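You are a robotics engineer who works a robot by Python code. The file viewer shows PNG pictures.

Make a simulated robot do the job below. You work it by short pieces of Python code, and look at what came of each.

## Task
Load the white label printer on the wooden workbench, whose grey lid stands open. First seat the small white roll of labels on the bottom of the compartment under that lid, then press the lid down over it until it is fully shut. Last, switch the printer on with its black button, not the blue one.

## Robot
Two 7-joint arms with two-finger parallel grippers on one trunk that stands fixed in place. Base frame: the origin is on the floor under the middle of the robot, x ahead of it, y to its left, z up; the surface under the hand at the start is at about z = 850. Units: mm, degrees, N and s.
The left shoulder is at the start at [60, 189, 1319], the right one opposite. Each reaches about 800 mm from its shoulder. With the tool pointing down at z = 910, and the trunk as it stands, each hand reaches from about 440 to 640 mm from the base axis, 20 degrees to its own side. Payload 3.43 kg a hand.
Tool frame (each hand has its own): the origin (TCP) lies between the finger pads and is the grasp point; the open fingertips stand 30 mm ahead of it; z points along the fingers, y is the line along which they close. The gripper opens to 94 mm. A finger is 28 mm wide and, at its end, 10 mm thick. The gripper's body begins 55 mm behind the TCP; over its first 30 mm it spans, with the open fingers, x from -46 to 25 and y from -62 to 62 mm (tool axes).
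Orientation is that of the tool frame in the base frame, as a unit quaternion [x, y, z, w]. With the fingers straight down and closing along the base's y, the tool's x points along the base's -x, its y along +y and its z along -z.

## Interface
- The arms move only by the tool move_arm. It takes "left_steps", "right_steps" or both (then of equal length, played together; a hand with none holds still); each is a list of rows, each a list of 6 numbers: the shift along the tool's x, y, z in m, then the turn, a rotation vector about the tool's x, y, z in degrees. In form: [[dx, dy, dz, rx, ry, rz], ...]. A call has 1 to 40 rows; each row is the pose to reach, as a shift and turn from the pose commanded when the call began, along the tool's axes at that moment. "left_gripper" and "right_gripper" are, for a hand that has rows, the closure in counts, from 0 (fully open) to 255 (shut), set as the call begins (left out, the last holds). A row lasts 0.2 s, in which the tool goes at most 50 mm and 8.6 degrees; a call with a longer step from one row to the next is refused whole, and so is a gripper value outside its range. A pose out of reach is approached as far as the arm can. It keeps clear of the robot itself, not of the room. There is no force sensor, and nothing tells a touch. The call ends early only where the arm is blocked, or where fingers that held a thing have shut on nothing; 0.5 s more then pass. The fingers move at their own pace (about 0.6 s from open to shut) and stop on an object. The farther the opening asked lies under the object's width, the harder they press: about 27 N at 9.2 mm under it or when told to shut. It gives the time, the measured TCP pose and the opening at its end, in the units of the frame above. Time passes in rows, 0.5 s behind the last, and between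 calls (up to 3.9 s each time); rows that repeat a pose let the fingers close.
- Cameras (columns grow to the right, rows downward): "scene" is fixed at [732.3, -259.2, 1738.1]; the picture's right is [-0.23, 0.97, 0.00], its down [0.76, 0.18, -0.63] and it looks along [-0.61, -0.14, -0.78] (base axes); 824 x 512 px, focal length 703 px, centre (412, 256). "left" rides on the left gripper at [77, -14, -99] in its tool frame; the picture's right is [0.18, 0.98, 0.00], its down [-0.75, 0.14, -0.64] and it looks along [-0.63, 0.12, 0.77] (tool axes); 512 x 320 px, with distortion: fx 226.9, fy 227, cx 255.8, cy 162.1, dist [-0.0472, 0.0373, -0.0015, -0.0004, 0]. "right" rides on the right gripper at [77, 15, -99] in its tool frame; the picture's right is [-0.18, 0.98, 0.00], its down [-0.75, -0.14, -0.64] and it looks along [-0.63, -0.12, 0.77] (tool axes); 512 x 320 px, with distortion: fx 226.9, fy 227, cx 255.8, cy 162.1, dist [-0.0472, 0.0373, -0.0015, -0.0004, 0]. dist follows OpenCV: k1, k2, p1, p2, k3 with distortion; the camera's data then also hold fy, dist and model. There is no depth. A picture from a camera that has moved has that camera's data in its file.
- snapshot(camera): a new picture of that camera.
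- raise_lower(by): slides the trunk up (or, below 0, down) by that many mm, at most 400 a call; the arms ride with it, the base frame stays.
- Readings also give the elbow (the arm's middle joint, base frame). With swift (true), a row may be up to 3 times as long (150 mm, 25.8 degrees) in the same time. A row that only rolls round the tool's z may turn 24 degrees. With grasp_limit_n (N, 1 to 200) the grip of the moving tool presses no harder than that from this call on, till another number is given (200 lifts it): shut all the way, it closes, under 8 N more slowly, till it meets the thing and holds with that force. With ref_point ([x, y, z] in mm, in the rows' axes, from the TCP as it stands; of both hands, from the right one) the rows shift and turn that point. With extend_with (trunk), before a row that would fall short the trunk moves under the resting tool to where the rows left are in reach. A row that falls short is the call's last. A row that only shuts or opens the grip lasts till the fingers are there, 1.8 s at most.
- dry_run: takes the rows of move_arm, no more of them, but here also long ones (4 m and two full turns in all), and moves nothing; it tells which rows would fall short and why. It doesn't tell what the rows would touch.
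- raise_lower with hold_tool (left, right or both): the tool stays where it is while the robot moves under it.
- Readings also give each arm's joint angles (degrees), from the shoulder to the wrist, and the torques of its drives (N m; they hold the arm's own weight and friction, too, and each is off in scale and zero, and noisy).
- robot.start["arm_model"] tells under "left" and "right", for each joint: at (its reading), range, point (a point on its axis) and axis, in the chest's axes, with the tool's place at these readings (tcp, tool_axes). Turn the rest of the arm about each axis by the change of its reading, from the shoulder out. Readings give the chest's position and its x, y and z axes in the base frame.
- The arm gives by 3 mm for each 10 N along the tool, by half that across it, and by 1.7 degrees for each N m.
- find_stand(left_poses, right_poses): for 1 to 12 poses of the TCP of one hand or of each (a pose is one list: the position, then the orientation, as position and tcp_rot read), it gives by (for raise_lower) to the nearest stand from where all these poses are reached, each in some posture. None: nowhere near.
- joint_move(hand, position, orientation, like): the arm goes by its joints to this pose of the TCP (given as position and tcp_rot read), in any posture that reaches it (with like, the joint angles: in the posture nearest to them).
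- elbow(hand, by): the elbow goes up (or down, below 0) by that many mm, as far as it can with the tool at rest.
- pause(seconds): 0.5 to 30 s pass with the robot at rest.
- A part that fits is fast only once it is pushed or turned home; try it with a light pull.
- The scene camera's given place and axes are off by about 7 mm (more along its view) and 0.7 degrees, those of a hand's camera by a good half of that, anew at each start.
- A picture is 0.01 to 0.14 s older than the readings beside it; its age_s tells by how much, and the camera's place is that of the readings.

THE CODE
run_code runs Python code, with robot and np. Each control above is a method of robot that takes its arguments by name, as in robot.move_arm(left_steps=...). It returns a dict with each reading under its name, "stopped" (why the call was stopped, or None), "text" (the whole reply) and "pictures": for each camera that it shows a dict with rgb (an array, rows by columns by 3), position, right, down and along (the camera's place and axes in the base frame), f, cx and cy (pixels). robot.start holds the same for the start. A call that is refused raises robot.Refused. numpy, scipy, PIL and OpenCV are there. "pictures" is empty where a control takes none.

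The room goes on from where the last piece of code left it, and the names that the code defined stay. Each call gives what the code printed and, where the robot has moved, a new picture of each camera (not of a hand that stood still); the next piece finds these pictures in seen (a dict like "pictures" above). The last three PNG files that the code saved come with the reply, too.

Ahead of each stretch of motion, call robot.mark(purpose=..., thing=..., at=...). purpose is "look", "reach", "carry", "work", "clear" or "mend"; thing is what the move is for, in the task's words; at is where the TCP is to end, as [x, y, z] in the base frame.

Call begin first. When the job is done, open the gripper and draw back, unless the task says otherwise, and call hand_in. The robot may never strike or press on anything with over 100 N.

Request:
begin()

```text
The code runs in /workdir/runs/start0.
time_s: 0.0
left_position: [344.9, -61.7, 1238.1]
left_tcp_rot: [0.0, 1.0, 0.001, -0.001]
left_width: 93.9
left_joint angles: [-41.3, 21.4, 2.3, 108.2, 0.0, 48.1, 41.3]
left_joint torques: [-0.76, -10.22, -8.0, -6.57, -0.05, 0.08, -0.04]
left_elbow: [173.0, 86.6, 1597.7]
right_position: [286.2, -299.3, 1253.3]
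right_tcp_rot: [0.0, 1.0, 0.001, -0.001]
right_width: 93.8
right_joint angles: [25.7, -5.5, 12.6, 129.2, 0.0, 43.7, -25.7]
right_joint torques: [-0.02, -7.64, -5.27, -4.43, -0.02, 0.0, 0.01]
right_elbow: [93.6, -205.9, 1629.1]
trunk travel left (down, up): [-891.0, 99.0]
chest position: [0.6, -1.6, 1319.1]
chest axes: [[1.0, 0.0, -0.0007], [0.0, 1.0, 0.0009], [0.0007, -0.0009, 1.0]]
at 0 s; pictures: scene, right, left
```

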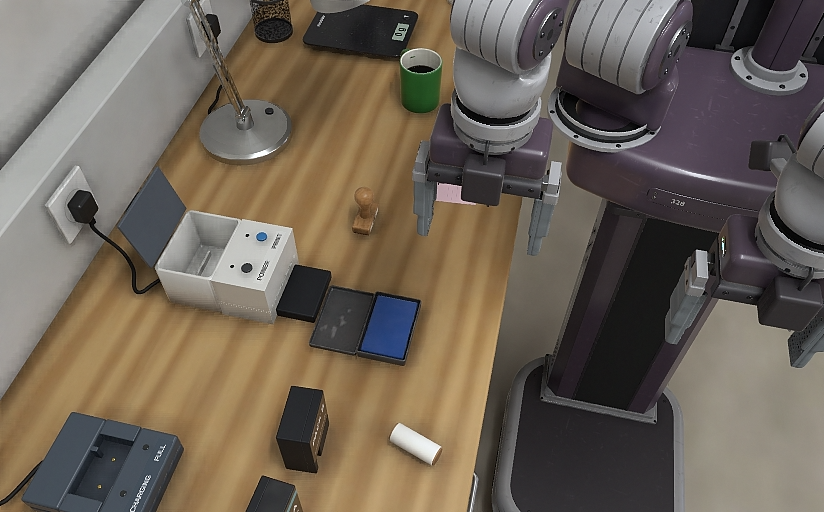

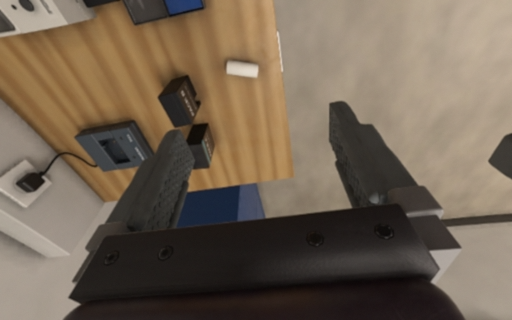

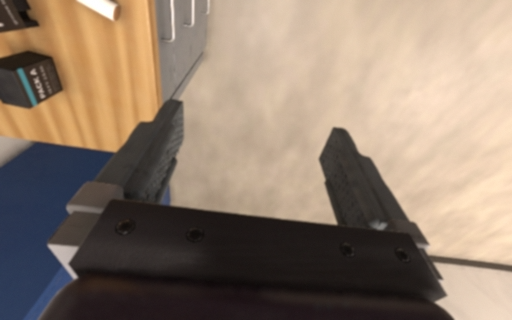

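```python
import numpy as np, cv2
from PIL import Image
s=robot.start
print(s.keys())
print(s['text'])
for k,v in s['pictures'].items():
    print(k,{a:b for a,b in v.items() if a!='rgb'})
print(s['arm_model'])
def crop(p,box,sc,name):
    im=Image.fromarray(p['rgb']).crop(box)
    im=im.resize((im.width*sc,im.height*sc),Image.BICUBIC); im.save(name)
P=s['pictures']
crop(P['scene'],(100,150,350,340),5,'a.png')
crop(P['scene'],(240,360,500,512),5,'b.png')
crop(P['right'],(0,0,320,220),4,'c.png')
```

```text
dict_keys(['stopped', 'text', 'time_s', 'left_position', 'left_tcp_rot', 'left_width', 'left_joint angles', 'left_joint torques', 'left_elbow', 'right_position', 'right_tcp_rot', 'right_width', 'right_joint angles', 'right_joint torques', 'right_elbow', 'trunk travel left (down, up)', 'chest position', 'chest axes', 'pictures', 'arm_model'])
time_s: 0.0
left_position: [344.9, -61.7, 1238.1]
left_tcp_rot: [0.0, 1.0, 0.001, -0.001]
left_width: 93.9
left_joint angles: [-41.3, 21.4, 2.3, 108.2, 0.0, 48.1, 41.3]
left_joint torques: [-0.76, -10.22, -8.0, -6.57, -0.05, 0.08, -0.04]
left_elbow: [173.0, 86.6, 1597.7]
right_position: [286.2, -299.3, 1253.3]
right_tcp_rot: [0.0, 1.0, 0.001, -0.001]
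right_width: 93.8
right_joint angles: [25.7, -5.5, 12.6, 129.2, 0.0, 43.7, -25.7]
right_joint torques: [-0.02, -7.64, -5.27, -4.43, -0.02, 0.0, 0.01]
right_elbow: [93.6, -205.9, 1629.1]
trunk travel left (down, up): [-891.0, 99.0]
chest position: [0.6, -1.6, 1319.1]
chest axes: [[1.0, 0.0, -0.0007], [0.0, 1.0, 0.0009], [0.0007, -0.0009, 1.0]]
scene {'position': array([ 732.3, -259.2, 1738.1]), 'right': array([-0.229 ,  0.9734,  0.    ]), 'down': array([ 0.7573,  0.1781, -0.6283]), 'along': array([-0.6116, -0.1438, -0.778 ]), 'f': 703.4, 'cx': 412.0, 'cy': 256.0, 'age_s': 0.085}
right {'position': array([ 210.3, -284.9, 1352.6]), 'right': array([0.1839, 0.9829, 0.0014]), 'down': array([ 0.7549, -0.1421,  0.6403]), 'along': array([ 0.6295, -0.1167, -0.7681]), 'f': 226.9, 'cx': 255.8, 'cy': 162.1, 'fy': 227.0, 'dist': array([-0.0472,  0.0373, -0.0015, -0.0004,  0.    ]), 'model': 'radial', 'age_s': 0.042}
left {'position': array([ 267.3,  -76.9, 1336.4]), 'right': array([-0.1829,  0.9831,  0.0022]), 'down': array([0.754 , 0.1388, 0.6421]), 'along': array([ 0.631 ,  0.1192, -0.7666]), 'f': 226.9, 'cx': 255.8, 'cy': 162.1, 'fy': 227.0, 'dist': array([-0.0472,  0.0373, -0.0015, -0.0004,  0.    ]), 'model': 'radial', 'age_s': 0.02}
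{'left': {'at': [-41.31, 21.45, 2.28, 108.19, 0.0, 48.08, 41.31], 'range': [[-129.0, 129.0], [-18.0, 155.0], [-26.0, 95.0], [2.0, 147.0], [-164.0, 164.0], [-115.0, 55.0], [-172.0, 172.0]], 'point': [[59.1, 190.0, -99.7], [59.0, 190.1, 0.3], [102.5, 151.9, 148.1], [174.2, 88.9, 279.6], [240.0, 31.0, 247.7], [342.9, -59.4, 125.0], [343.0, -59.5, 55.0]], 'axis': [[-0.0007, 0.0009, 1.0], [0.6602, 0.7511, -0.0002], [0.6602, 0.7511, -0.0002], [0.6602, 0.7511, -0.0002], [-0.5594, 0.4919, 0.6672], [0.6602, 0.7511, -0.0002], [-0.0008, 0.001, 1.0]], 'slides': [False, False, False, False, False, False, False], 'tcp': [343.1, -59.6, -80.0], 'tool_axes': [[-1.0, 0.0001, -0.0008], [0.0001, 1.0, -0.001], [0.0008, -0.001, -1.0]]}, 'right': {'at': [25.66, -5.51, 12.63, 129.18, 0.0, 43.71, -25.67], 'range': [[-129.0, 129.0], [-18.0, 155.0], [-26.0, 95.0], [2.0, 147.0], [-164.0, 164.0], [-115.0, 55.0], [-172.0, 172.0]], 'point': [[59.1, -187.7, -99.4], [59.0, -187.6, 0.6], [45.2, -180.9, 158.6], [93.8, -204.1, 311.9], [170.3, -240.9, 273.4], [285.0, -296.1, 140.6], [285.0, -296.1, 70.6]], 'axis': [[0.0007, -0.0009, -1.0], [0.433, 0.9014, -0.0005], [0.433, 0.9014, -0.0005], [0.433, 0.9014, -0.0005], [0.6233, -0.2998, -0.7222], [0.433, 0.9014, -0.0005], [0.0005, -0.0008, -1.0]], 'slides': [False, False, False, False, False, False, False], 'tcp': [285.1, -296.2, -64.4], 'tool_axes': [[-1.0, -0.0001, -0.0005], [-0.0001, 1.0, -0.0008], [0.0005, -0.0008, -1.0]]}}
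at 0 s; pictures: a.png, b.png, c.png
```

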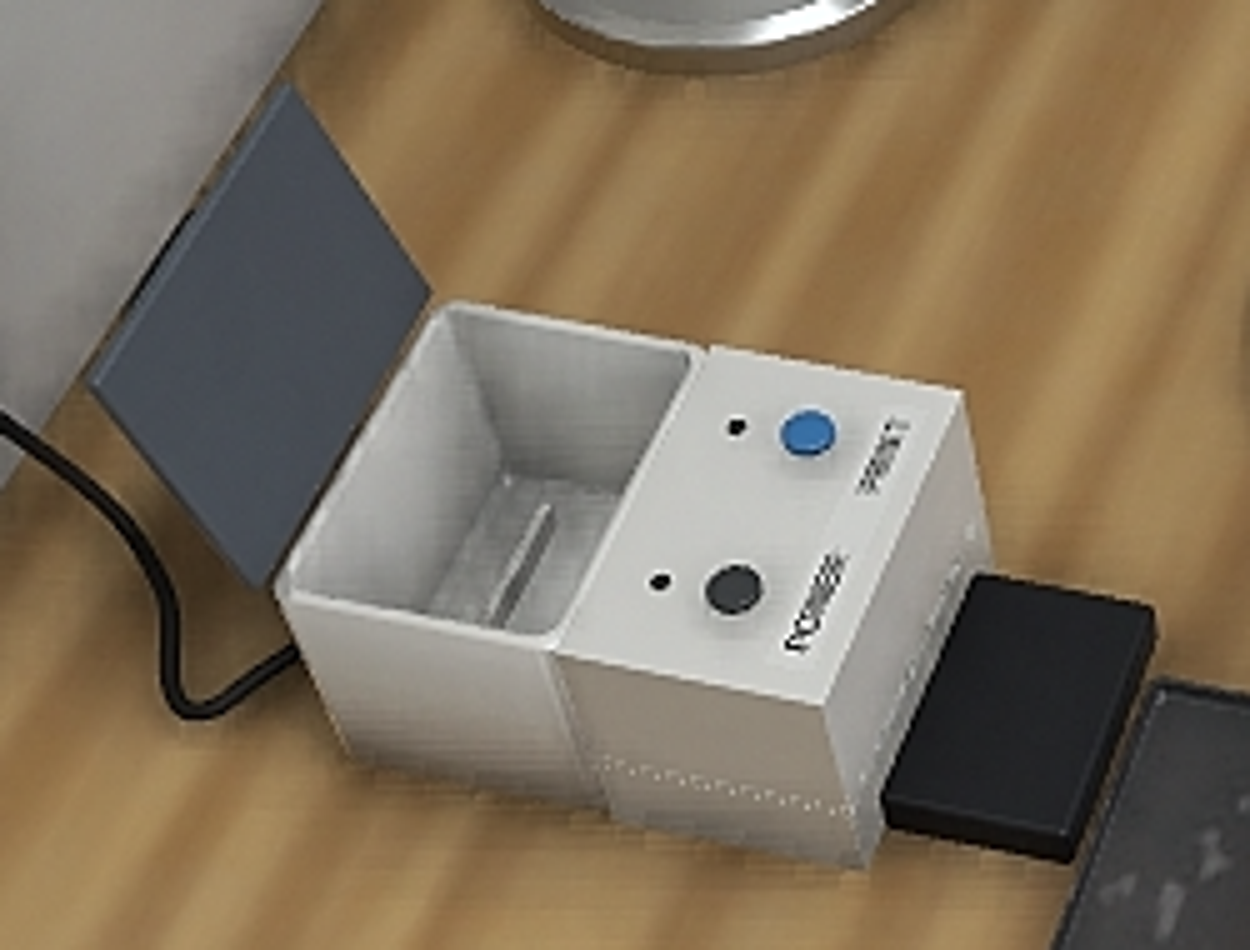

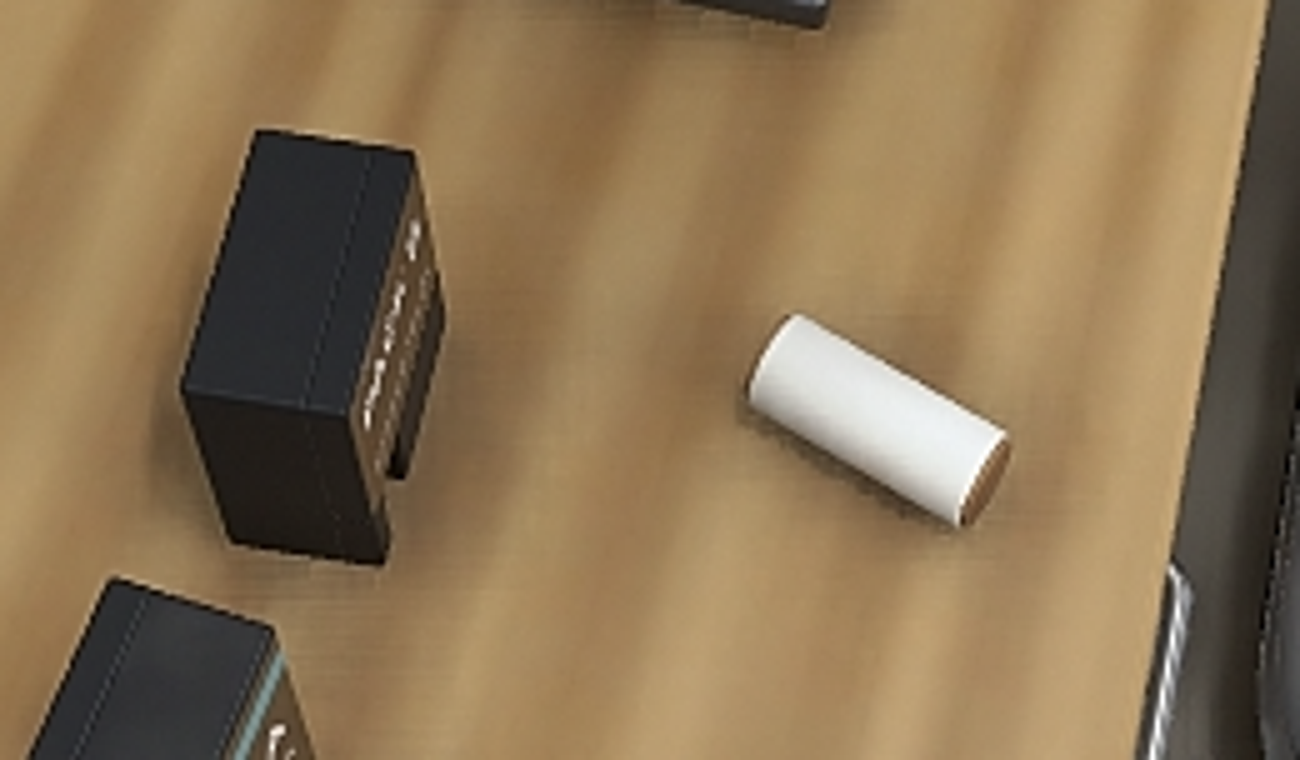

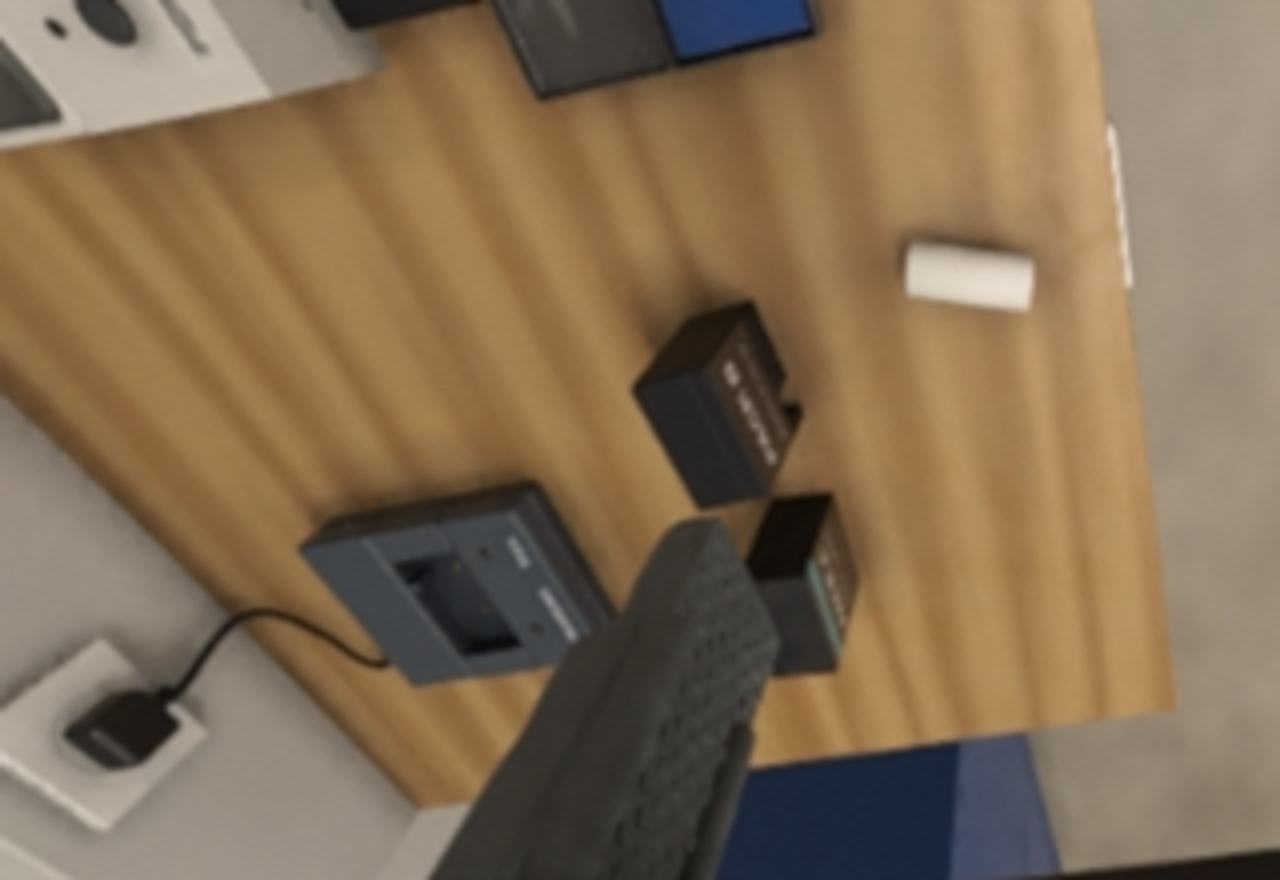

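```python
from scipy.spatial.transform import Rotation as Rot, Slerp
np.set_printoptions(precision=1,suppress=True,linewidth=150)
def ray(p,u,v):
    if 'dist' in p:
        K=np.array([[p['f'],0,p['cx']],[0,p['fy'],p['cy']],[0,0,1.]])
        x,y=cv2.undistortPointsIter(np.array([[[u,v]]],float),K,np.array(p['dist']),None,None,(3,100,1e-9))[0,0]
    else: x,y=(u-p['cx'])/p['f'],(v-p['cy'])/p['f']
    d=p['along']+x*p['right']+y*p['down']
    return np.array(p['position'],float),d/np.linalg.norm(d)
def onz(p,u,v,z):
    o,d=ray(p,u,v); return o+d*(z-o[2])/d[2]
def proj(p,X):
    X=np.atleast_2d(X)-p['position']
    c=np.stack([X@p['right'],X@p['down'],X@p['along']],1)
    K=np.array([[p['f'],0,p['cx']],[0,p.get('fy',p['f']),p['cy']],[0,0,1.]])
    return cv2.projectPoints(c,np.zeros(3),np.zeros(3),K,np.array(p.get('dist',np.zeros(5))))[0][:,0]
def tri(*obs):
    A=np.zeros((3,3));b=np.zeros(3);rs=[ray(*o) for o in obs]
    for o,d in rs:
        M=np.eye(3)-np.outer(d,d);A+=M;b+=M@o
    X=np.linalg.solve(A,b)
    return X,[round(float(np.linalg.norm(np.cross(X-o,d))),1) for o,d in rs]
S0,R0,L0=P['scene'],P['right'],P['left']
a=lambda x,y:(S0,100+x/5-.5,150+y/5-.5)
b=lambda x,y:(S0,240+x/5-.5,360+y/5-.5)
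c=lambda x,y:(R0,x/4-.5,y/4-.5)
print('roll',tri(b(878,420),c(969,277)))
print('printer top front corner',tri(a(822,703),c(271,97)))
print('printer bottom front corner',tri(a(865,868),c(386,66)))
print('black button',tri(a(733,588),c(103,15)))
print('led',tri(a(660,582),c(57,29)))
print('pack top',tri(b(257,130),c(635,388)),tri(b(413,152),c(706,367)),tri(b(182,388),c(700,508)),tri(b(349,413),c(768,494)))
print('inkpad',tri((S0,405.5,364),c(815,35)),tri((S0,309,346),c(541,99)))
for z in (850,):
    for n,q in dict(bfl=a(865,868),bbl=a(352,760),roll=b(878,420)).items(): print(n,onz(*q,z))
```

```text
roll (array([ 354.1, -342.4,  867.3]), [1.5, 1.5])
printer top front corner (array([ 214.3, -591.9,  939.2]), [3.5, 3.5])
printer bottom front corner (array([ 213.2, -593.2,  854. ]), [3.5, 3.5])
black button (array([ 183.6, -630.2,  941.4]), [3.7, 3.7])
led (array([ 184.9, -652.5,  938.8]), [4.1, 4.1])
pack top (array([ 350.4, -502.4,  946.2]), [3.7, 3.7]) (array([ 347. , -463.3,  947. ]), [2.4, 2.4]) (array([ 418.8, -498.3,  944.5]), [2.6, 2.6]) (array([ 416.3, -457.8,  947.2]), [1.4, 1.4])
inkpad (array([ 238.4, -385.5,  862.6]), [0.7, 0.7]) (array([ 238.3, -527.8,  854.6]), [2.6, 2.6])
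bfl [ 208.8 -598.2  850. ]
bbl [ 207.5 -766.2  850. ]
roll [ 346.5 -345.6  850. ]
at 0 s; pictures: none, as the robot has not moved
```

```python
for z in (935,939):
  print(z)
  for n,q in dict(front_near=a(822,703),front_far=a(962,392),mid_near=a(557,651),mid_far=a(710,347),back_near=a(275,595),back_far=a(447,298),
     in_bn=a(292,588),in_bf=a(452,312),in_ff=a(695,355),in_fn=a(552,638),blk=a(733,588),blue=a(808,433),h1=a(258,592),h2=a(432,292)).items(): print(n,onz(*q,z))
for z in (980,1000,1010,1020,1030):
  print(z,onz(*a(92,385),z),onz(*a(288,84),z))
for q in [(795,313),(750,398),(1005,433),(958,527)]: print(onz(*b(*q),865))
for q in [(908,241),(905,296),(1034,257),(1030,311)]: print(onz(*c(*q),865))
crop(L0,(0,0,200,120),6,'a.png')
crop(S0,(110,155,250,320),8,'b.png')
crop(S0,(380,0,824,400),3,'c.png')
```

```text
935
front_near [ 209.1 -597.1  935. ]
front_far [  89.4 -597.5  935. ]
mid_near [ 209.1 -677.3  935. ]
mid_far [  89.7 -678.8  935. ]
back_near [ 208.9 -765.   935. ]
back_far [  89.2 -765.9  935. ]
in_bn [ 205.4 -761.3  935. ]
in_bf [  94.3 -761.9  935. ]
in_ff [  93.8 -682.   935. ]
in_fn [ 205.1 -680.6  935. ]
blk [ 176.1 -636.9  935. ]
blue [ 115.5 -637.   935. ]
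h1 [ 209.  -770.2  935. ]
h2 [  87.9 -771.5  935. ]
939
front_near [ 211.7 -595.4  939. ]
front_far [  92.6 -595.8  939. ]
mid_near [ 211.7 -675.3  939. ]
mid_far [  92.9 -676.7  939. ]
back_near [ 211.5 -762.4  939. ]
back_far [  92.4 -763.4  939. ]
in_bn [ 208.  -758.8  939. ]
in_bf [  97.5 -759.4  939. ]
in_ff [  97.  -679.9  939. ]
in_fn [ 207.7 -678.5  939. ]
blk [ 178.9 -635.   939. ]
blue [ 118.5 -635.2  939. ]
h1 [ 211.6 -767.7  939. ]
h2 [  91.1 -768.9  939. ]
980 [ 180.  -822.3  980. ] [  53.2 -823.3  980. ]
1000 [ 194.6 -807.4 1000. ] [  71.1 -808.4 1000. ]
1010 [ 201.8 -800.  1010. ] [  80.  -800.9 1010. ]
1020 [ 209.1 -792.5 1020. ] [  89.  -793.5 1020. ]
1030 [ 216.4 -785.1 1030. ] [  98.  -786.1 1030. ]
[ 328.6 -372.7  865. ]
[ 354.8 -378.4  865. ]
[ 348.9 -311.   865. ]
[ 376.7 -317.6  865. ]
[ 331.4 -367.8  865. ]
[ 358.  -376.6  865. ]
[ 351.1 -305.9  865. ]
[ 378.1 -313.   865. ]
at 0 s; pictures: a.png, b.png, c.png
```

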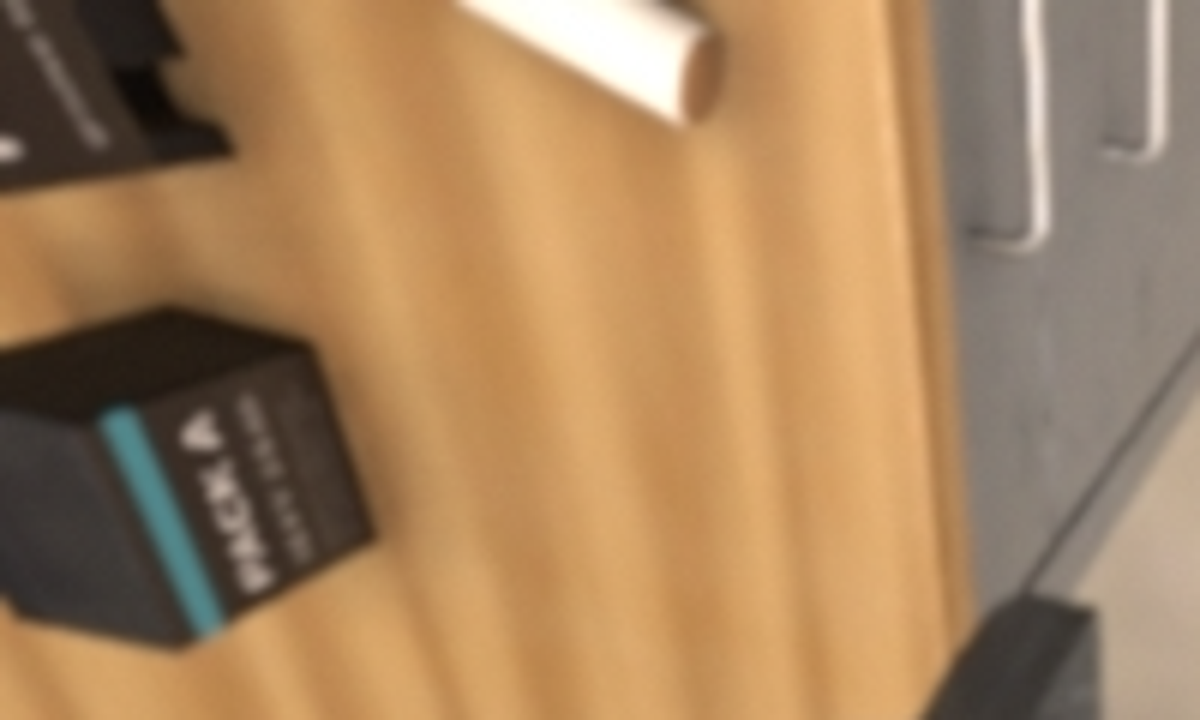

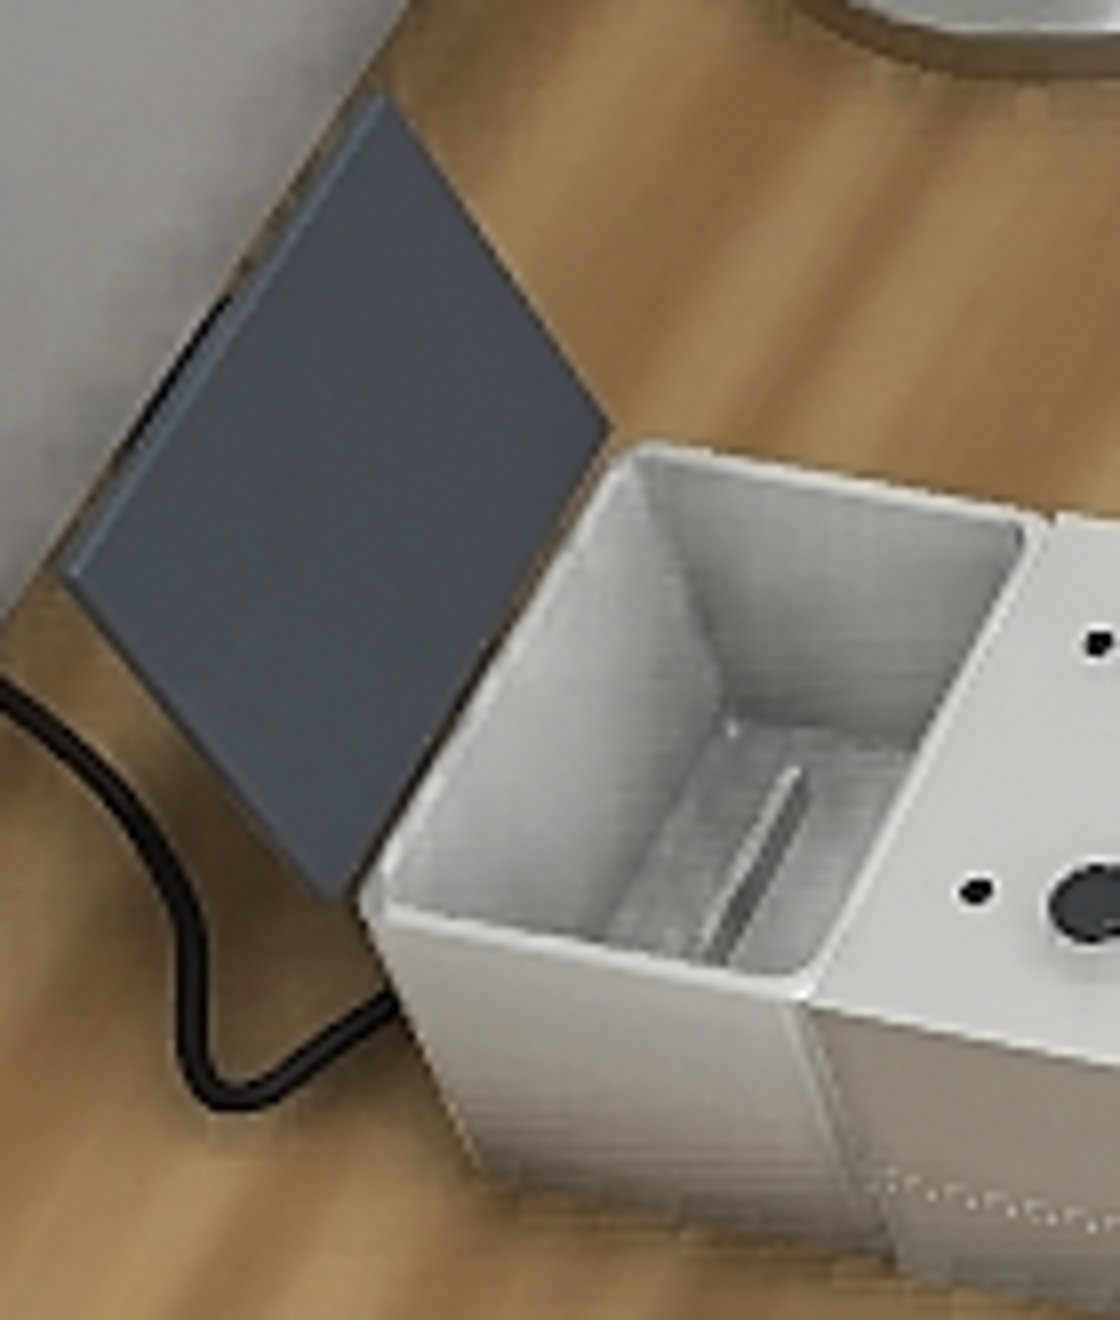

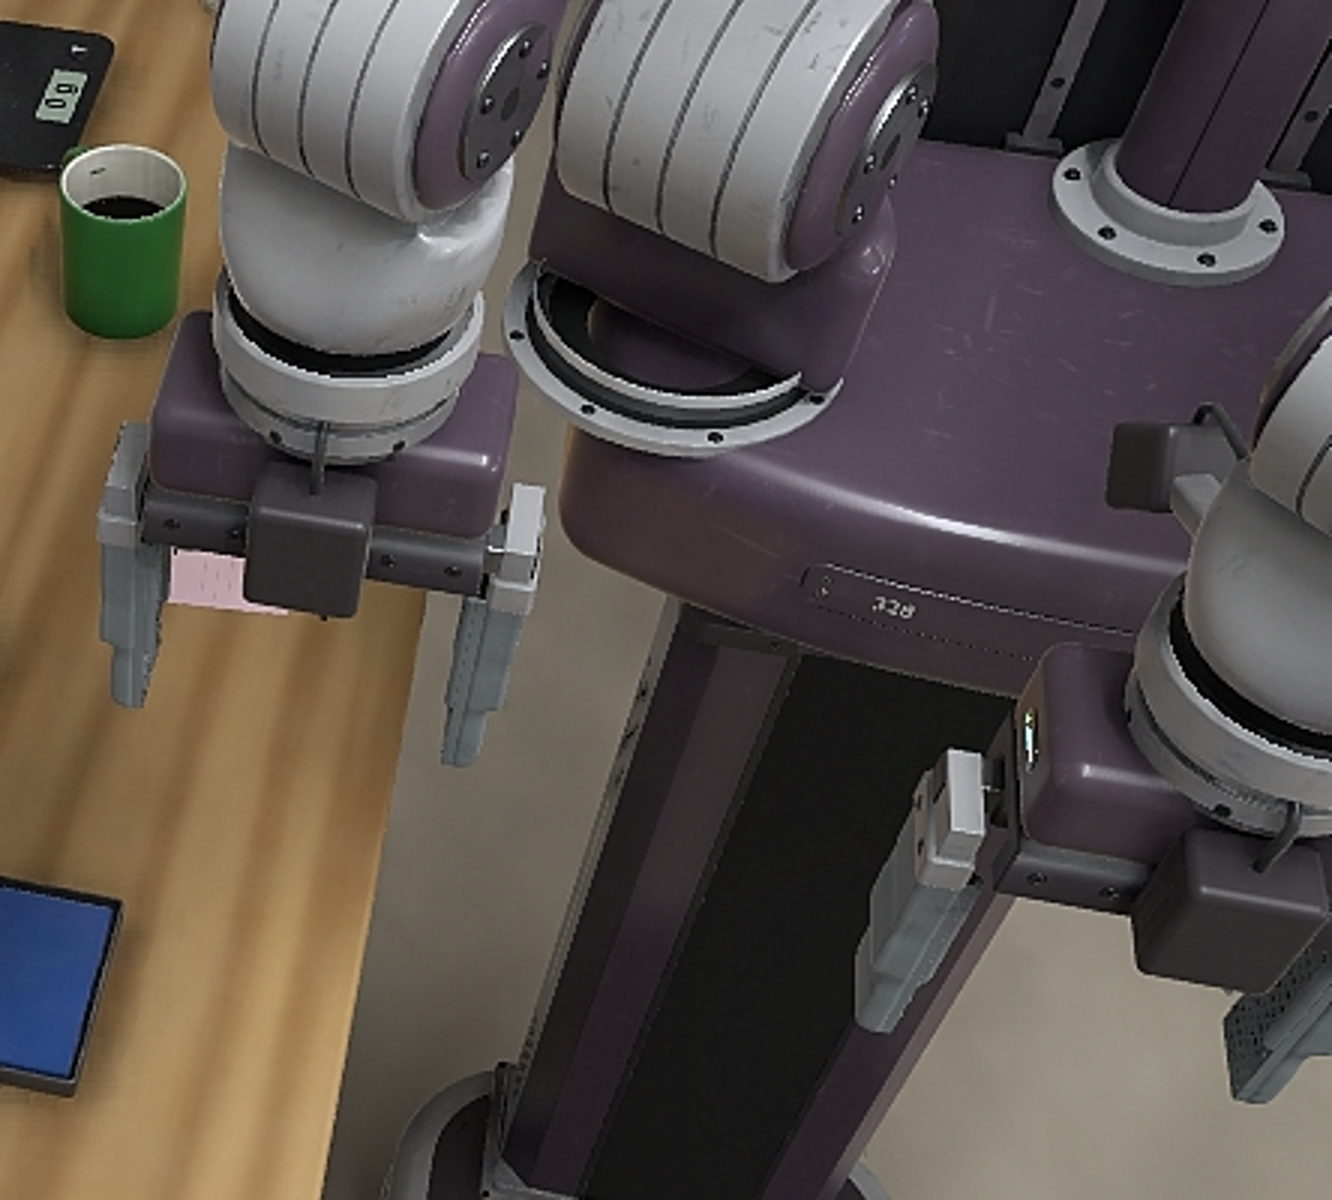

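```python
e=lambda x,y:(S0,110+x/8-.5,155+y/8-.5)
for z in (850,855,860,865,870):
    print(z,'floor corner',onz(*e(725,718),z),'rib top end',onz(*e(795,768),z),'rib base end',onz(*e(810,792),z),onz(*e(703,955),z))
print('wall foot',onz(S0,0,402,851),onz(S0,160,155,851),onz(S0,250,20,851))
print('bench edge',onz(S0,470,500,851),onz(S0,520,200,851))
def ony(p,u,v,y):
    o,d=ray(p,u,v); return o+d*(y-o[1])/d[1]
print('socket',ony(S0,70,205,-885),ony(S0,85,207,-855),'wall top',ony(S0,0,235,-885),ony(S0,0,215,-885))
print('lamp',onz(S0,245,127,865),'stamp',onz(S0,364,225,855))
def Rdown(yaw,tilt=0):
    # yaw about base z; tilt>0: fingers lean toward tool -x
    return Rot.from_euler('z',yaw,degrees=True)*Rot.from_quat([0,1,0,0])*Rot.from_euler('y',-tilt,degrees=True)
print(Rdown(-90,10).as_matrix().round(2).tolist())
pose=lambda p,R:list(map(float,p))+list(map(float,R.as_quat()))
for n,ps in dict(grasp=[pose([353,-343,886],Rdown(-18))],place0=[pose([152,-720,890],Rdown(-90))],place10=[pose([152,-717,890],Rdown(-90,10))],
   lid=[pose([152,-815,1030],Rdown(-90,0))],lid2=[pose([152,-815,1030],Rdown(-90,20))],btn=[pose([180,-633,965],Rdown(-90))]).items():
    try: print(n,robot.find_stand(right_poses=ps)['text'])
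    except Exception as ex: print(n,ex)
```

```text
850 floor corner [  89.8 -768.3  850. ] rib top end [  98.9 -748.9  850. ] rib base end [ 104.1 -743.4  850. ] [ 147.9 -747.2  850. ]
855 floor corner [  93.4 -765.4  855. ] rib top end [ 102.4 -746.1  855. ] rib base end [ 107.6 -740.6  855. ] [ 151.2 -744.5  855. ]
860 floor corner [  97.  -762.6  860. ] rib top end [ 106.  -743.4  860. ] rib base end [ 111.1 -737.9  860. ] [ 154.5 -741.7  860. ]
865 floor corner [ 100.6 -759.7  865. ] rib top end [ 109.6 -740.6  865. ] rib base end [ 114.7 -735.2  865. ] [ 157.7 -739.   865. ]
870 floor corner [ 104.2 -756.8  870. ] rib top end [ 113.1 -737.9  870. ] rib base end [ 118.2 -732.5  870. ] [ 161.  -736.2  870. ]
wall foot [ 419.5 -920.3  851. ] [ -91.  -927.4  851. ] [-539.1 -928.2  851. ]
bench edge [ 404.7 -260.8  851. ] [-129.3 -269.6  851. ]
socket [ 180.8 -885.  1010.5] [ 186.3 -855.  1019.5] wall top [ 297.2 -885.  1077.5] [ 281.6 -885.  1097.6]
lamp [-184.7 -796.1  865. ] stamp [  -8.4 -515.9  855. ]
[[-0.0, 1.0, 0.0], [0.98, 0.0, -0.17], [-0.17, -0.0, -0.98]]
grasp by: 0.0
place0 by: -200.0
place10 by: -200.0
lid by: None
lid2 by: -100.0
btn by: -100.0
at 0 s; pictures: scene
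```

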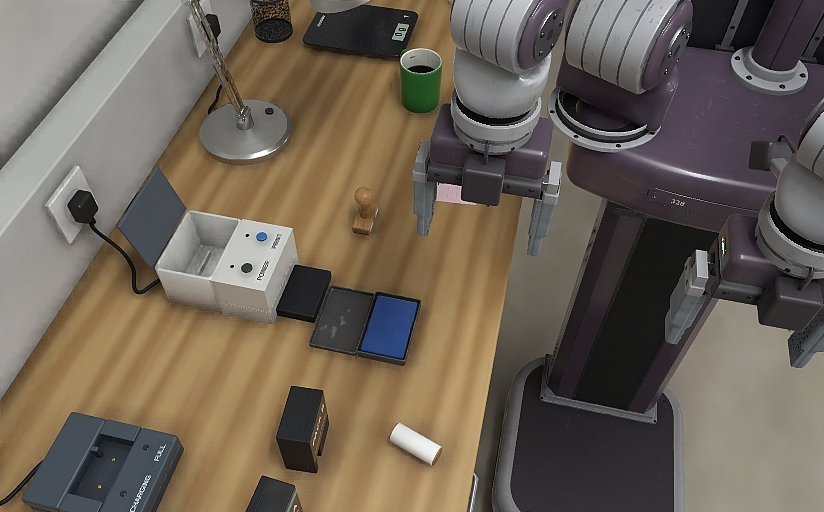

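```python
from scipy.optimize import least_squares
M=s['arm_model']['right']
at=np.array(M['at']);rng=np.array(M['range']);pts=np.array(M['point']);axs=np.array(M['axis'])
def fk(q,dz=0,allp=False):
    Rm=np.eye(3);t=np.zeros(3);out=[]
    base=np.array([0.6,-1.6,1319.1+dz])
    for i in range(7):
        out.append(Rm@pts[i]+t+base)
        Ri=Rot.from_rotvec(axs[i]/np.linalg.norm(axs[i])*np.radians(q[i]-at[i])).as_matrix()
        t=Rm@(pts[i]-Ri@pts[i])+t;Rm=Rm@Ri
    p=Rm@np.array(M['tcp'])+t+base;R=Rot.from_matrix(Rm@np.array(M['tool_axes']).T)
    return (p,R,np.array(out)) if allp else (p,R)
def ik(p,R,dz,q0=at,m=2):
    def f(q):
        pp,RR=fk(q,dz);return np.r_[pp-p,300*(RR*R.inv()).as_rotvec(),0.002*(q-q0)]
    r=least_squares(f,np.clip(q0,rng[:,0]+m+.1,rng[:,1]-m-.1),bounds=(rng[:,0]+m,rng[:,1]-m))
    return r.x,round(float(np.linalg.norm(r.fun[:6])),1)
T=dict(grasp=([353,-343,888],Rdown(-18)),pre=([353,-343,1000],Rdown(-18)),place10=([152,-717,893],Rdown(-90,10)),place15=([152,-715,893],Rdown(-90,15)),
 above10=([152,-705,1000],Rdown(-90,10)),above15=([152,-705,1000],Rdown(-90,15)),lid15=([152,-815,1030],Rdown(-90,15)),lid20=([152,-815,1030],Rdown(-90,20)),lid25=([152,-815,1030],Rdown(-90,25)),
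 over20=([152,-815,1070],Rdown(-90,20)),over25=([152,-815,1070],Rdown(-90,25)),press0=([152,-700,965],Rdown(-90)),press10=([152,-700,965],Rdown(-90,10)),btn=([180,-633,965],Rdown(-90)),btnup=([180,-633,1000],Rdown(-90)))
for dz in (-100,-150,-180,-200,-230):
    print(dz,{n:ik(np.array(p),R,dz)[1] for n,(p,R) in T.items()})
# chest outline
g=lambda x,y:(S0,380+x/3-.5,y/3-.5)
def onx(p,u,v,x):
    o,d=ray(p,u,v); return o+d*(x-o[0])/d[0]
for z in (1180,1200,1220): print(z,onz(*g(670,350),z),onz(*g(900,520),z),onz(*g(505,340),z))
for x in (150,170,190): print(x,onx(*g(900,675),x),onx(*g(600,570),x))
```

```text
-100 {'grasp': 0.0, 'pre': 0.0, 'place10': 0.0, 'place15': 0.0, 'above10': 0.0, 'above15': 0.0, 'lid15': 3.3, 'lid20': 0.0, 'lid25': 0.0, 'over20': 0.0, 'over25': 0.0, 'press0': 0.0, 'press10': 0.0, 'btn': 0.0, 'btnup': 0.0}
-150 {'grasp': 0.0, 'pre': 0.0, 'place10': 0.0, 'place15': 0.0, 'above10': 0.0, 'above15': 0.0, 'lid15': 13.0, 'lid20': 0.0, 'lid25': 0.0, 'over20': 3.3, 'over25': 0.0, 'press0': 0.0, 'press10': 0.0, 'btn': 0.0, 'btnup': 0.0}
-180 {'grasp': 0.0, 'pre': 0.0, 'place10': 0.0, 'place15': 0.0, 'above10': 0.0, 'above15': 0.0, 'lid15': 20.5, 'lid20': 0.7, 'lid25': 0.0, 'over20': 12.0, 'over25': 0.0, 'press0': 3.4, 'press10': 0.0, 'btn': 0.0, 'btnup': 0.0}
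-200 {'grasp': 0.0, 'pre': 0.0, 'place10': 0.0, 'place15': 0.0, 'above10': 0.0, 'above15': 0.0, 'lid15': 26.1, 'lid20': 6.1, 'lid25': 0.0, 'over20': 18.4, 'over25': 0.0, 'press0': 9.6, 'press10': 0.0, 'btn': 0.0, 'btnup': 0.0}
-230 {'grasp': 0.0, 'pre': 0.0, 'place10': 0.0, 'place15': 0.0, 'above10': 0.0, 'above15': 0.0, 'lid15': 35.3, 'lid20': 15.1, 'lid25': 0.0, 'over20': 28.6, 'over25': 8.5, 'press0': 19.8, 'press10': 0.0, 'btn': 0.0, 'btnup': 8.3}
1180 [  27.9 -186.7 1180. ] [ 107.2  -96.4 1180. ] [  37.  -252.4 1180. ]
1200 [  53.2 -189.3 1200. ] [ 129.6 -102.2 1200. ] [  61.9 -252.6 1200. ]
1220 [  78.4 -191.9 1220. ] [ 152. -108. 1220.] [  86.8 -252.9 1220. ]
150 [ 150.   -85.6 1142.1] [ 150.  -203.  1170.9]
170 [ 170.   -91.6 1162.6] [ 170.  -205.  1190.4]
190 [ 190.   -97.5 1183. ] [ 190.  -206.9 1209.9]
at 0 s; pictures: none, as the robot has not moved
```

```python
for dz in (0,-50,-100,-130):
    print(dz)
    for n,(p,R) in T.items(): print('  ',n,*ik(np.array(p),R,dz))
for n,(p,R) in T.items(): print(n,robot.find_stand(right_poses=[pose(p,R)])['text'])
print(robot.find_stand(right_poses=[pose(*T[n]) for n in ('grasp','place10','above10','lid25','over25','press10','btn')])['text'])
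```

```text
0
   grasp [27.7 62.7 25.2 93.1 -1.6 -0.9 -8. ] 0.0
   pre [ 27.7  39.6  28.9 104.1   0.2   7.5  -9.9] 0.0
   place10 [79.4 86.   4.  55.  -4.4 25.3 14.4] 0.0
   place15 [ 79.   81.5   9.1  59.2 -10.6  15.8  20.9] 0.0
   above10 [79.1 63.9  9.2 71.6 -4.4 25.5 14.7] 0.0
   above15 [78.7 60.3 13.6 74.4 -9.9 17.3 20.3] 0.0
   lid15 [80.8 89.  -7.6 34.1 -3.1 49.9 10.8] 0.0
   lid20 [80.6 80.9 -2.9 45.8 -5.4 36.6 13.2] 0.0
   lid25 [80.3 75.9  0.9 52.8 -9.4 26.1 17.3] 0.0
   over20 [80.6 75.  -2.4 49.2 -5.2 38.6 12.9] 0.0
   over25 [80.3 70.2  1.1 56.  -8.7 28.3 16.5] 0.0
   press0 [79.8 76.2  3.3 59.9 -0.  40.6 10.3] 0.0
   press10 [79.  68.5  9.7 69.5 -5.  22.6 15.4] 0.0
   btn [74.8 63.9 12.1 76.7 -0.1 27.3 15.2] 0.0
   btnup [74.8 58.4 12.2 79.9 -0.1 29.5 15.2] 0.0
-50
   grasp [ 27.7  51.2  29.2  97.4   0.7   2.3 -10.3] 0.0
   pre [ 27.7  31.3  26.7 108.8   0.1  13.3  -9.8] 0.0
   place10 [79.4 76.   6.4 62.4 -4.3 25.6 14.3] 0.0
   place15 [ 79.   71.7  11.2  66.1 -10.1  16.5  20.4] 0.0
   above10 [79.1 56.9  8.9 75.3 -3.9 29.2 14.1] 0.0
   above15 [78.7 53.4 12.4 78.7 -8.2 21.  18.6] 0.0
   lid15 [80.8 80.6 -6.3 39.6 -3.1 51.4 10.7] 0.0
   lid20 [80.6 73.7 -2.4 49.8 -5.1 39.3 12.8] 0.0
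   lid25 [80.3 68.9  1.1 56.6 -8.5 29.  16.3] 0.0
   over20 [80.6 69.2 -2.7 51.3 -4.8 42.6 12.4] 0.0
   over25 [80.3 64.4  0.6 58.2 -7.7 32.4 15.3] 0.0
   press0 [79.8 68.3  4.  64.7 -0.  43.  10.3] 0.0
   press10 [79.  60.7  9.9 74.2 -4.5 25.5 14.9] 0.0
   btn [74.8 56.2 12.1 81.1 -0.  30.6 15.2] 0.0
   btnup [74.8 51.3 11.6 83.5 -0.  33.7 15.2] 0.0
-100
   grasp [ 27.7  41.7  29.2 102.9   0.2   6.4  -9.9] 0.0
   pre [ 27.7  24.1  23.3 112.4   0.1  20.3  -9.7] 0.0
   place10 [79.4 67.5  7.4 67.8 -4.  27.6 14. ] 0.0
   place15 [79.  63.5 11.6 71.7 -9.  18.7 19.2] 0.0
   above10 [79.1 50.9  7.7 77.6 -3.4 34.  13.5] 0.0
   above15 [78.7 47.5 10.7 81.4 -6.7 25.8 17. ] 0.0
   lid15 [ 80.8  76.5 -12.3  47.6  -3.   53.   10.6] 3.3
   lid20 [80.6 68.3 -2.9 51.4 -4.7 43.6 12.3] 0.0
   lid25 [80.3 63.4  0.3 58.5 -7.5 33.4 15.1] 0.0
   over20 [80.6 65.1 -3.8 51.  -4.4 48.1 11.8] 0.0
   over25 [80.3 60.  -0.8 58.6 -6.7 37.8 14.1] 0.0
   press0 [79.8 61.6  3.8 67.9 -0.  46.7 10.3] 0.0
   press10 [79.  54.   9.3 77.4 -3.9 29.6 14.2] 0.0
   btn [74.8 49.4 11.2 84.3 -0.  35.2 15.2] 0.0
   btnup [74.8 45.2 10.2 85.7 -0.  38.9 15.2] 0.0
-130
   grasp [ 27.7  36.5  28.2 105.9   0.2   9.4  -9.8] 0.0
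   pre [ 27.7  20.2  21.  113.8   0.1  25.   -9.7] 0.0
   place10 [79.4 63.1  7.4 70.3 -3.8 29.5 13.7] 0.0
   place15 [79.  59.1 11.3 74.4 -8.2 20.7 18.3] 0.0
   above10 [79.1 47.9  6.7 78.3 -3.1 37.4 13.2] 0.0
   above15 [78.7 44.4  9.4 82.4 -6.  29.2 16.1] 0.0
   lid15 [ 80.9  72.  -12.3  51.3  -3.   53.   10.6] 8.7
   lid20 [80.6 65.8 -3.5 51.2 -4.4 46.9 11.9] 0.0
   lid25 [80.3 60.8 -0.5 58.7 -6.9 36.6 14.4] 0.0
   over20 [80.6 63.5 -4.8 49.6 -4.1 52.2 11.4] 0.0
   over25 [80.3 58.  -1.9 57.8 -6.2 41.6 13.5] 0.0
   press0 [79.8 58.2  3.3 69.  -0.  49.5 10.3] 0.0
   press10 [79.  50.5  8.5 78.7 -3.6 32.6 13.8] 0.0
   btn [74.8 45.8 10.3 85.6 -0.  38.4 15.2] 0.0
   btnup [74.8 42.   9.  86.4 -0.  42.6 15.2] 0.0
grasp by: 0.0
pre by: 0.0
place10 by: -200.0
place15 by: -200.0
above10 by: -100.0
above15 by: -100.0
lid15 by: None
lid20 by: -100.0
lid25 by: -100.0
over20 by: None
over25 by: 0.0
press0 by: -100.0
press10 by: -100.0
btn by: -100.0
btnup by: 0.0
by: -100.0
at 0 s; pictures: scene
```

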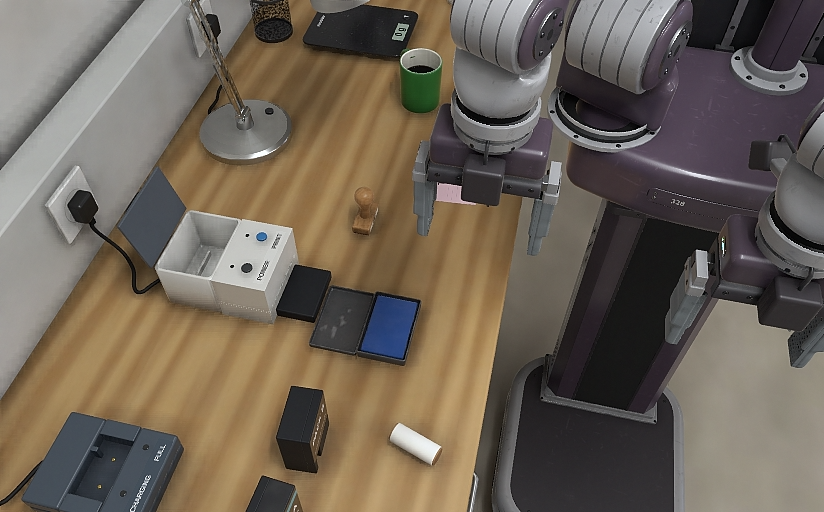

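```python
cur=[np.array(s['right_position'],float),Rot.from_quat(s['right_tcp_rot'])]
def torows(poses,c=None):
    p0,R0_=c or cur
    return [list(map(float,np.r_[R0_.inv().apply(np.array(p,float)-p0)/1000,np.degrees((R0_.inv()*R).as_rotvec())])) for p,R in poses]
seq=[T[n] for n in ('pre','grasp','pre','above10','place10','above10')]+[([152,-720,1070],Rdown(-90,15))]+[T[n] for n in ('over20','lid20','press0','btnup','btn')]
print(robot.dry_run(right_steps=torows(seq))['text'])
```

```text
every row is in reach
at 0 s; pictures: scene
```

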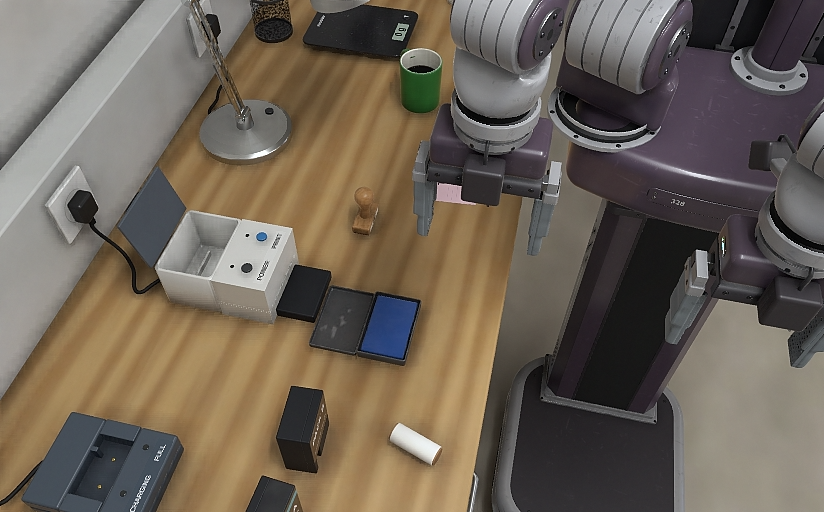

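```python
from scipy.interpolate import PchipInterpolator
def path(wps,vmax=40,wmax=7,ease=True,c=None):
    c=c or cur
    ps=np.array([c[0]]+[np.array(w[0],float) for w in wps]);Rs=[c[1]]+[w[1] for w in wps]
    d=[max(np.linalg.norm(ps[i+1]-ps[i])/vmax,np.degrees((Rs[i].inv()*Rs[i+1]).magnitude())/wmax,1e-3) for i in range(len(wps))]
    t=np.r_[0,np.cumsum(d)]
    fp=PchipInterpolator(t,ps);fr=Slerp(t,Rot.concatenate(Rs))
    n=int(np.ceil(t[-1]))+(2 if ease else 0)
    while True:
        w=np.ones(n)
        if ease and n>=3:
            w[0]=w[-1]=.35
            if n>=5: w[1]=w[-2]=.75
        u=np.clip(np.cumsum(w)/w.sum()*t[-1],0,t[-1])
        out=[(fp(x),fr(x)) for x in u]
        al=[tuple(c)]+out
        if all(np.linalg.norm(al[i+1][0]-al[i][0])<49 and np.degrees((al[i][1].inv()*al[i+1][1]).magnitude())<8.3 for i in range(n)): return out
        n+=1
def play(poses,grip=None,**kw):
    global last
    if grip is not None: kw['right_gripper']=int(grip)
    last=robot.move_arm(right_steps=torows(poses),**kw)
    cur[0],cur[1]=np.array(poses[-1][0],float),poses[-1][1]
    print('stopped',last['stopped'],'| cmd',cur[0],'meas',last['right_position'],'rot err',np.degrees((Rot.from_quat(last['right_tcp_rot'])*cur[1].inv()).as_rotvec()),'w',last['right_width'])
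    print(' q',last['right_joint angles'],'tau',last['right_joint torques'],'chest',last['chest position'])
    if last['stopped']: print(last['text'])
    return last
robot.mark(purpose='reach',thing='small white roll of labels',at=[354,-342,887])
r1=play(path([([354,-342,1000],Rdown(-18)),([354,-342,955],Rdown(-18))],vmax=45),grip=0)
```

```text
stopped None | cmd [ 354. -342.  955.] meas [354.2, -340.3, 955.6] rot err [-0.1 -0.1 -0.1] w 93.8
 q [27.3, 45.5, 32.4, 98.2, -2.2, 3.5, -6.9] tau [-0.43, -18.48, -5.81, -0.98, -0.02, -0.06, 0.03] chest [2.3, -1.1, 1319.0]
at 3 s; pictures: scene, right
```

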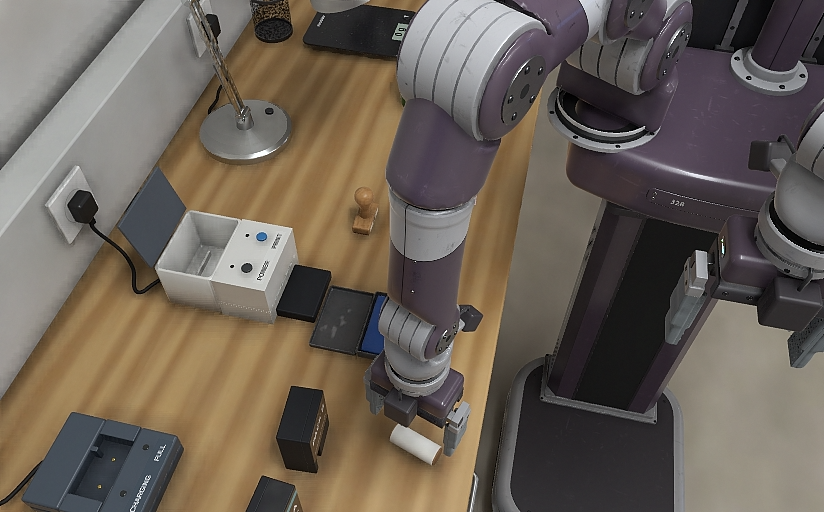

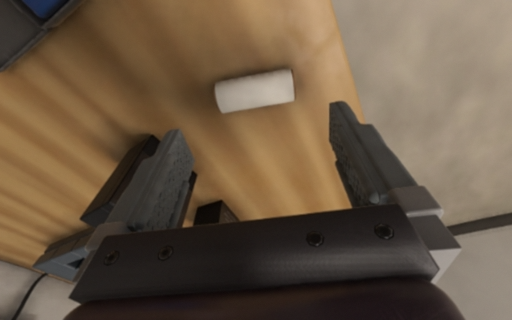

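```python
R1,S1=seen['right'],seen['scene']
crop(R1,(150,50,390,190),6,'a.png')
crop(S1,(350,340,490,480),8,'b.png')
crop(R0,(215,45,275,90),16,'c.png')
print(R1['position'],R1['age_s'])
```

```text
[ 284.2 -303.  1053.4] 0.026
at 3 s; pictures: a.png, b.png, c.png
```

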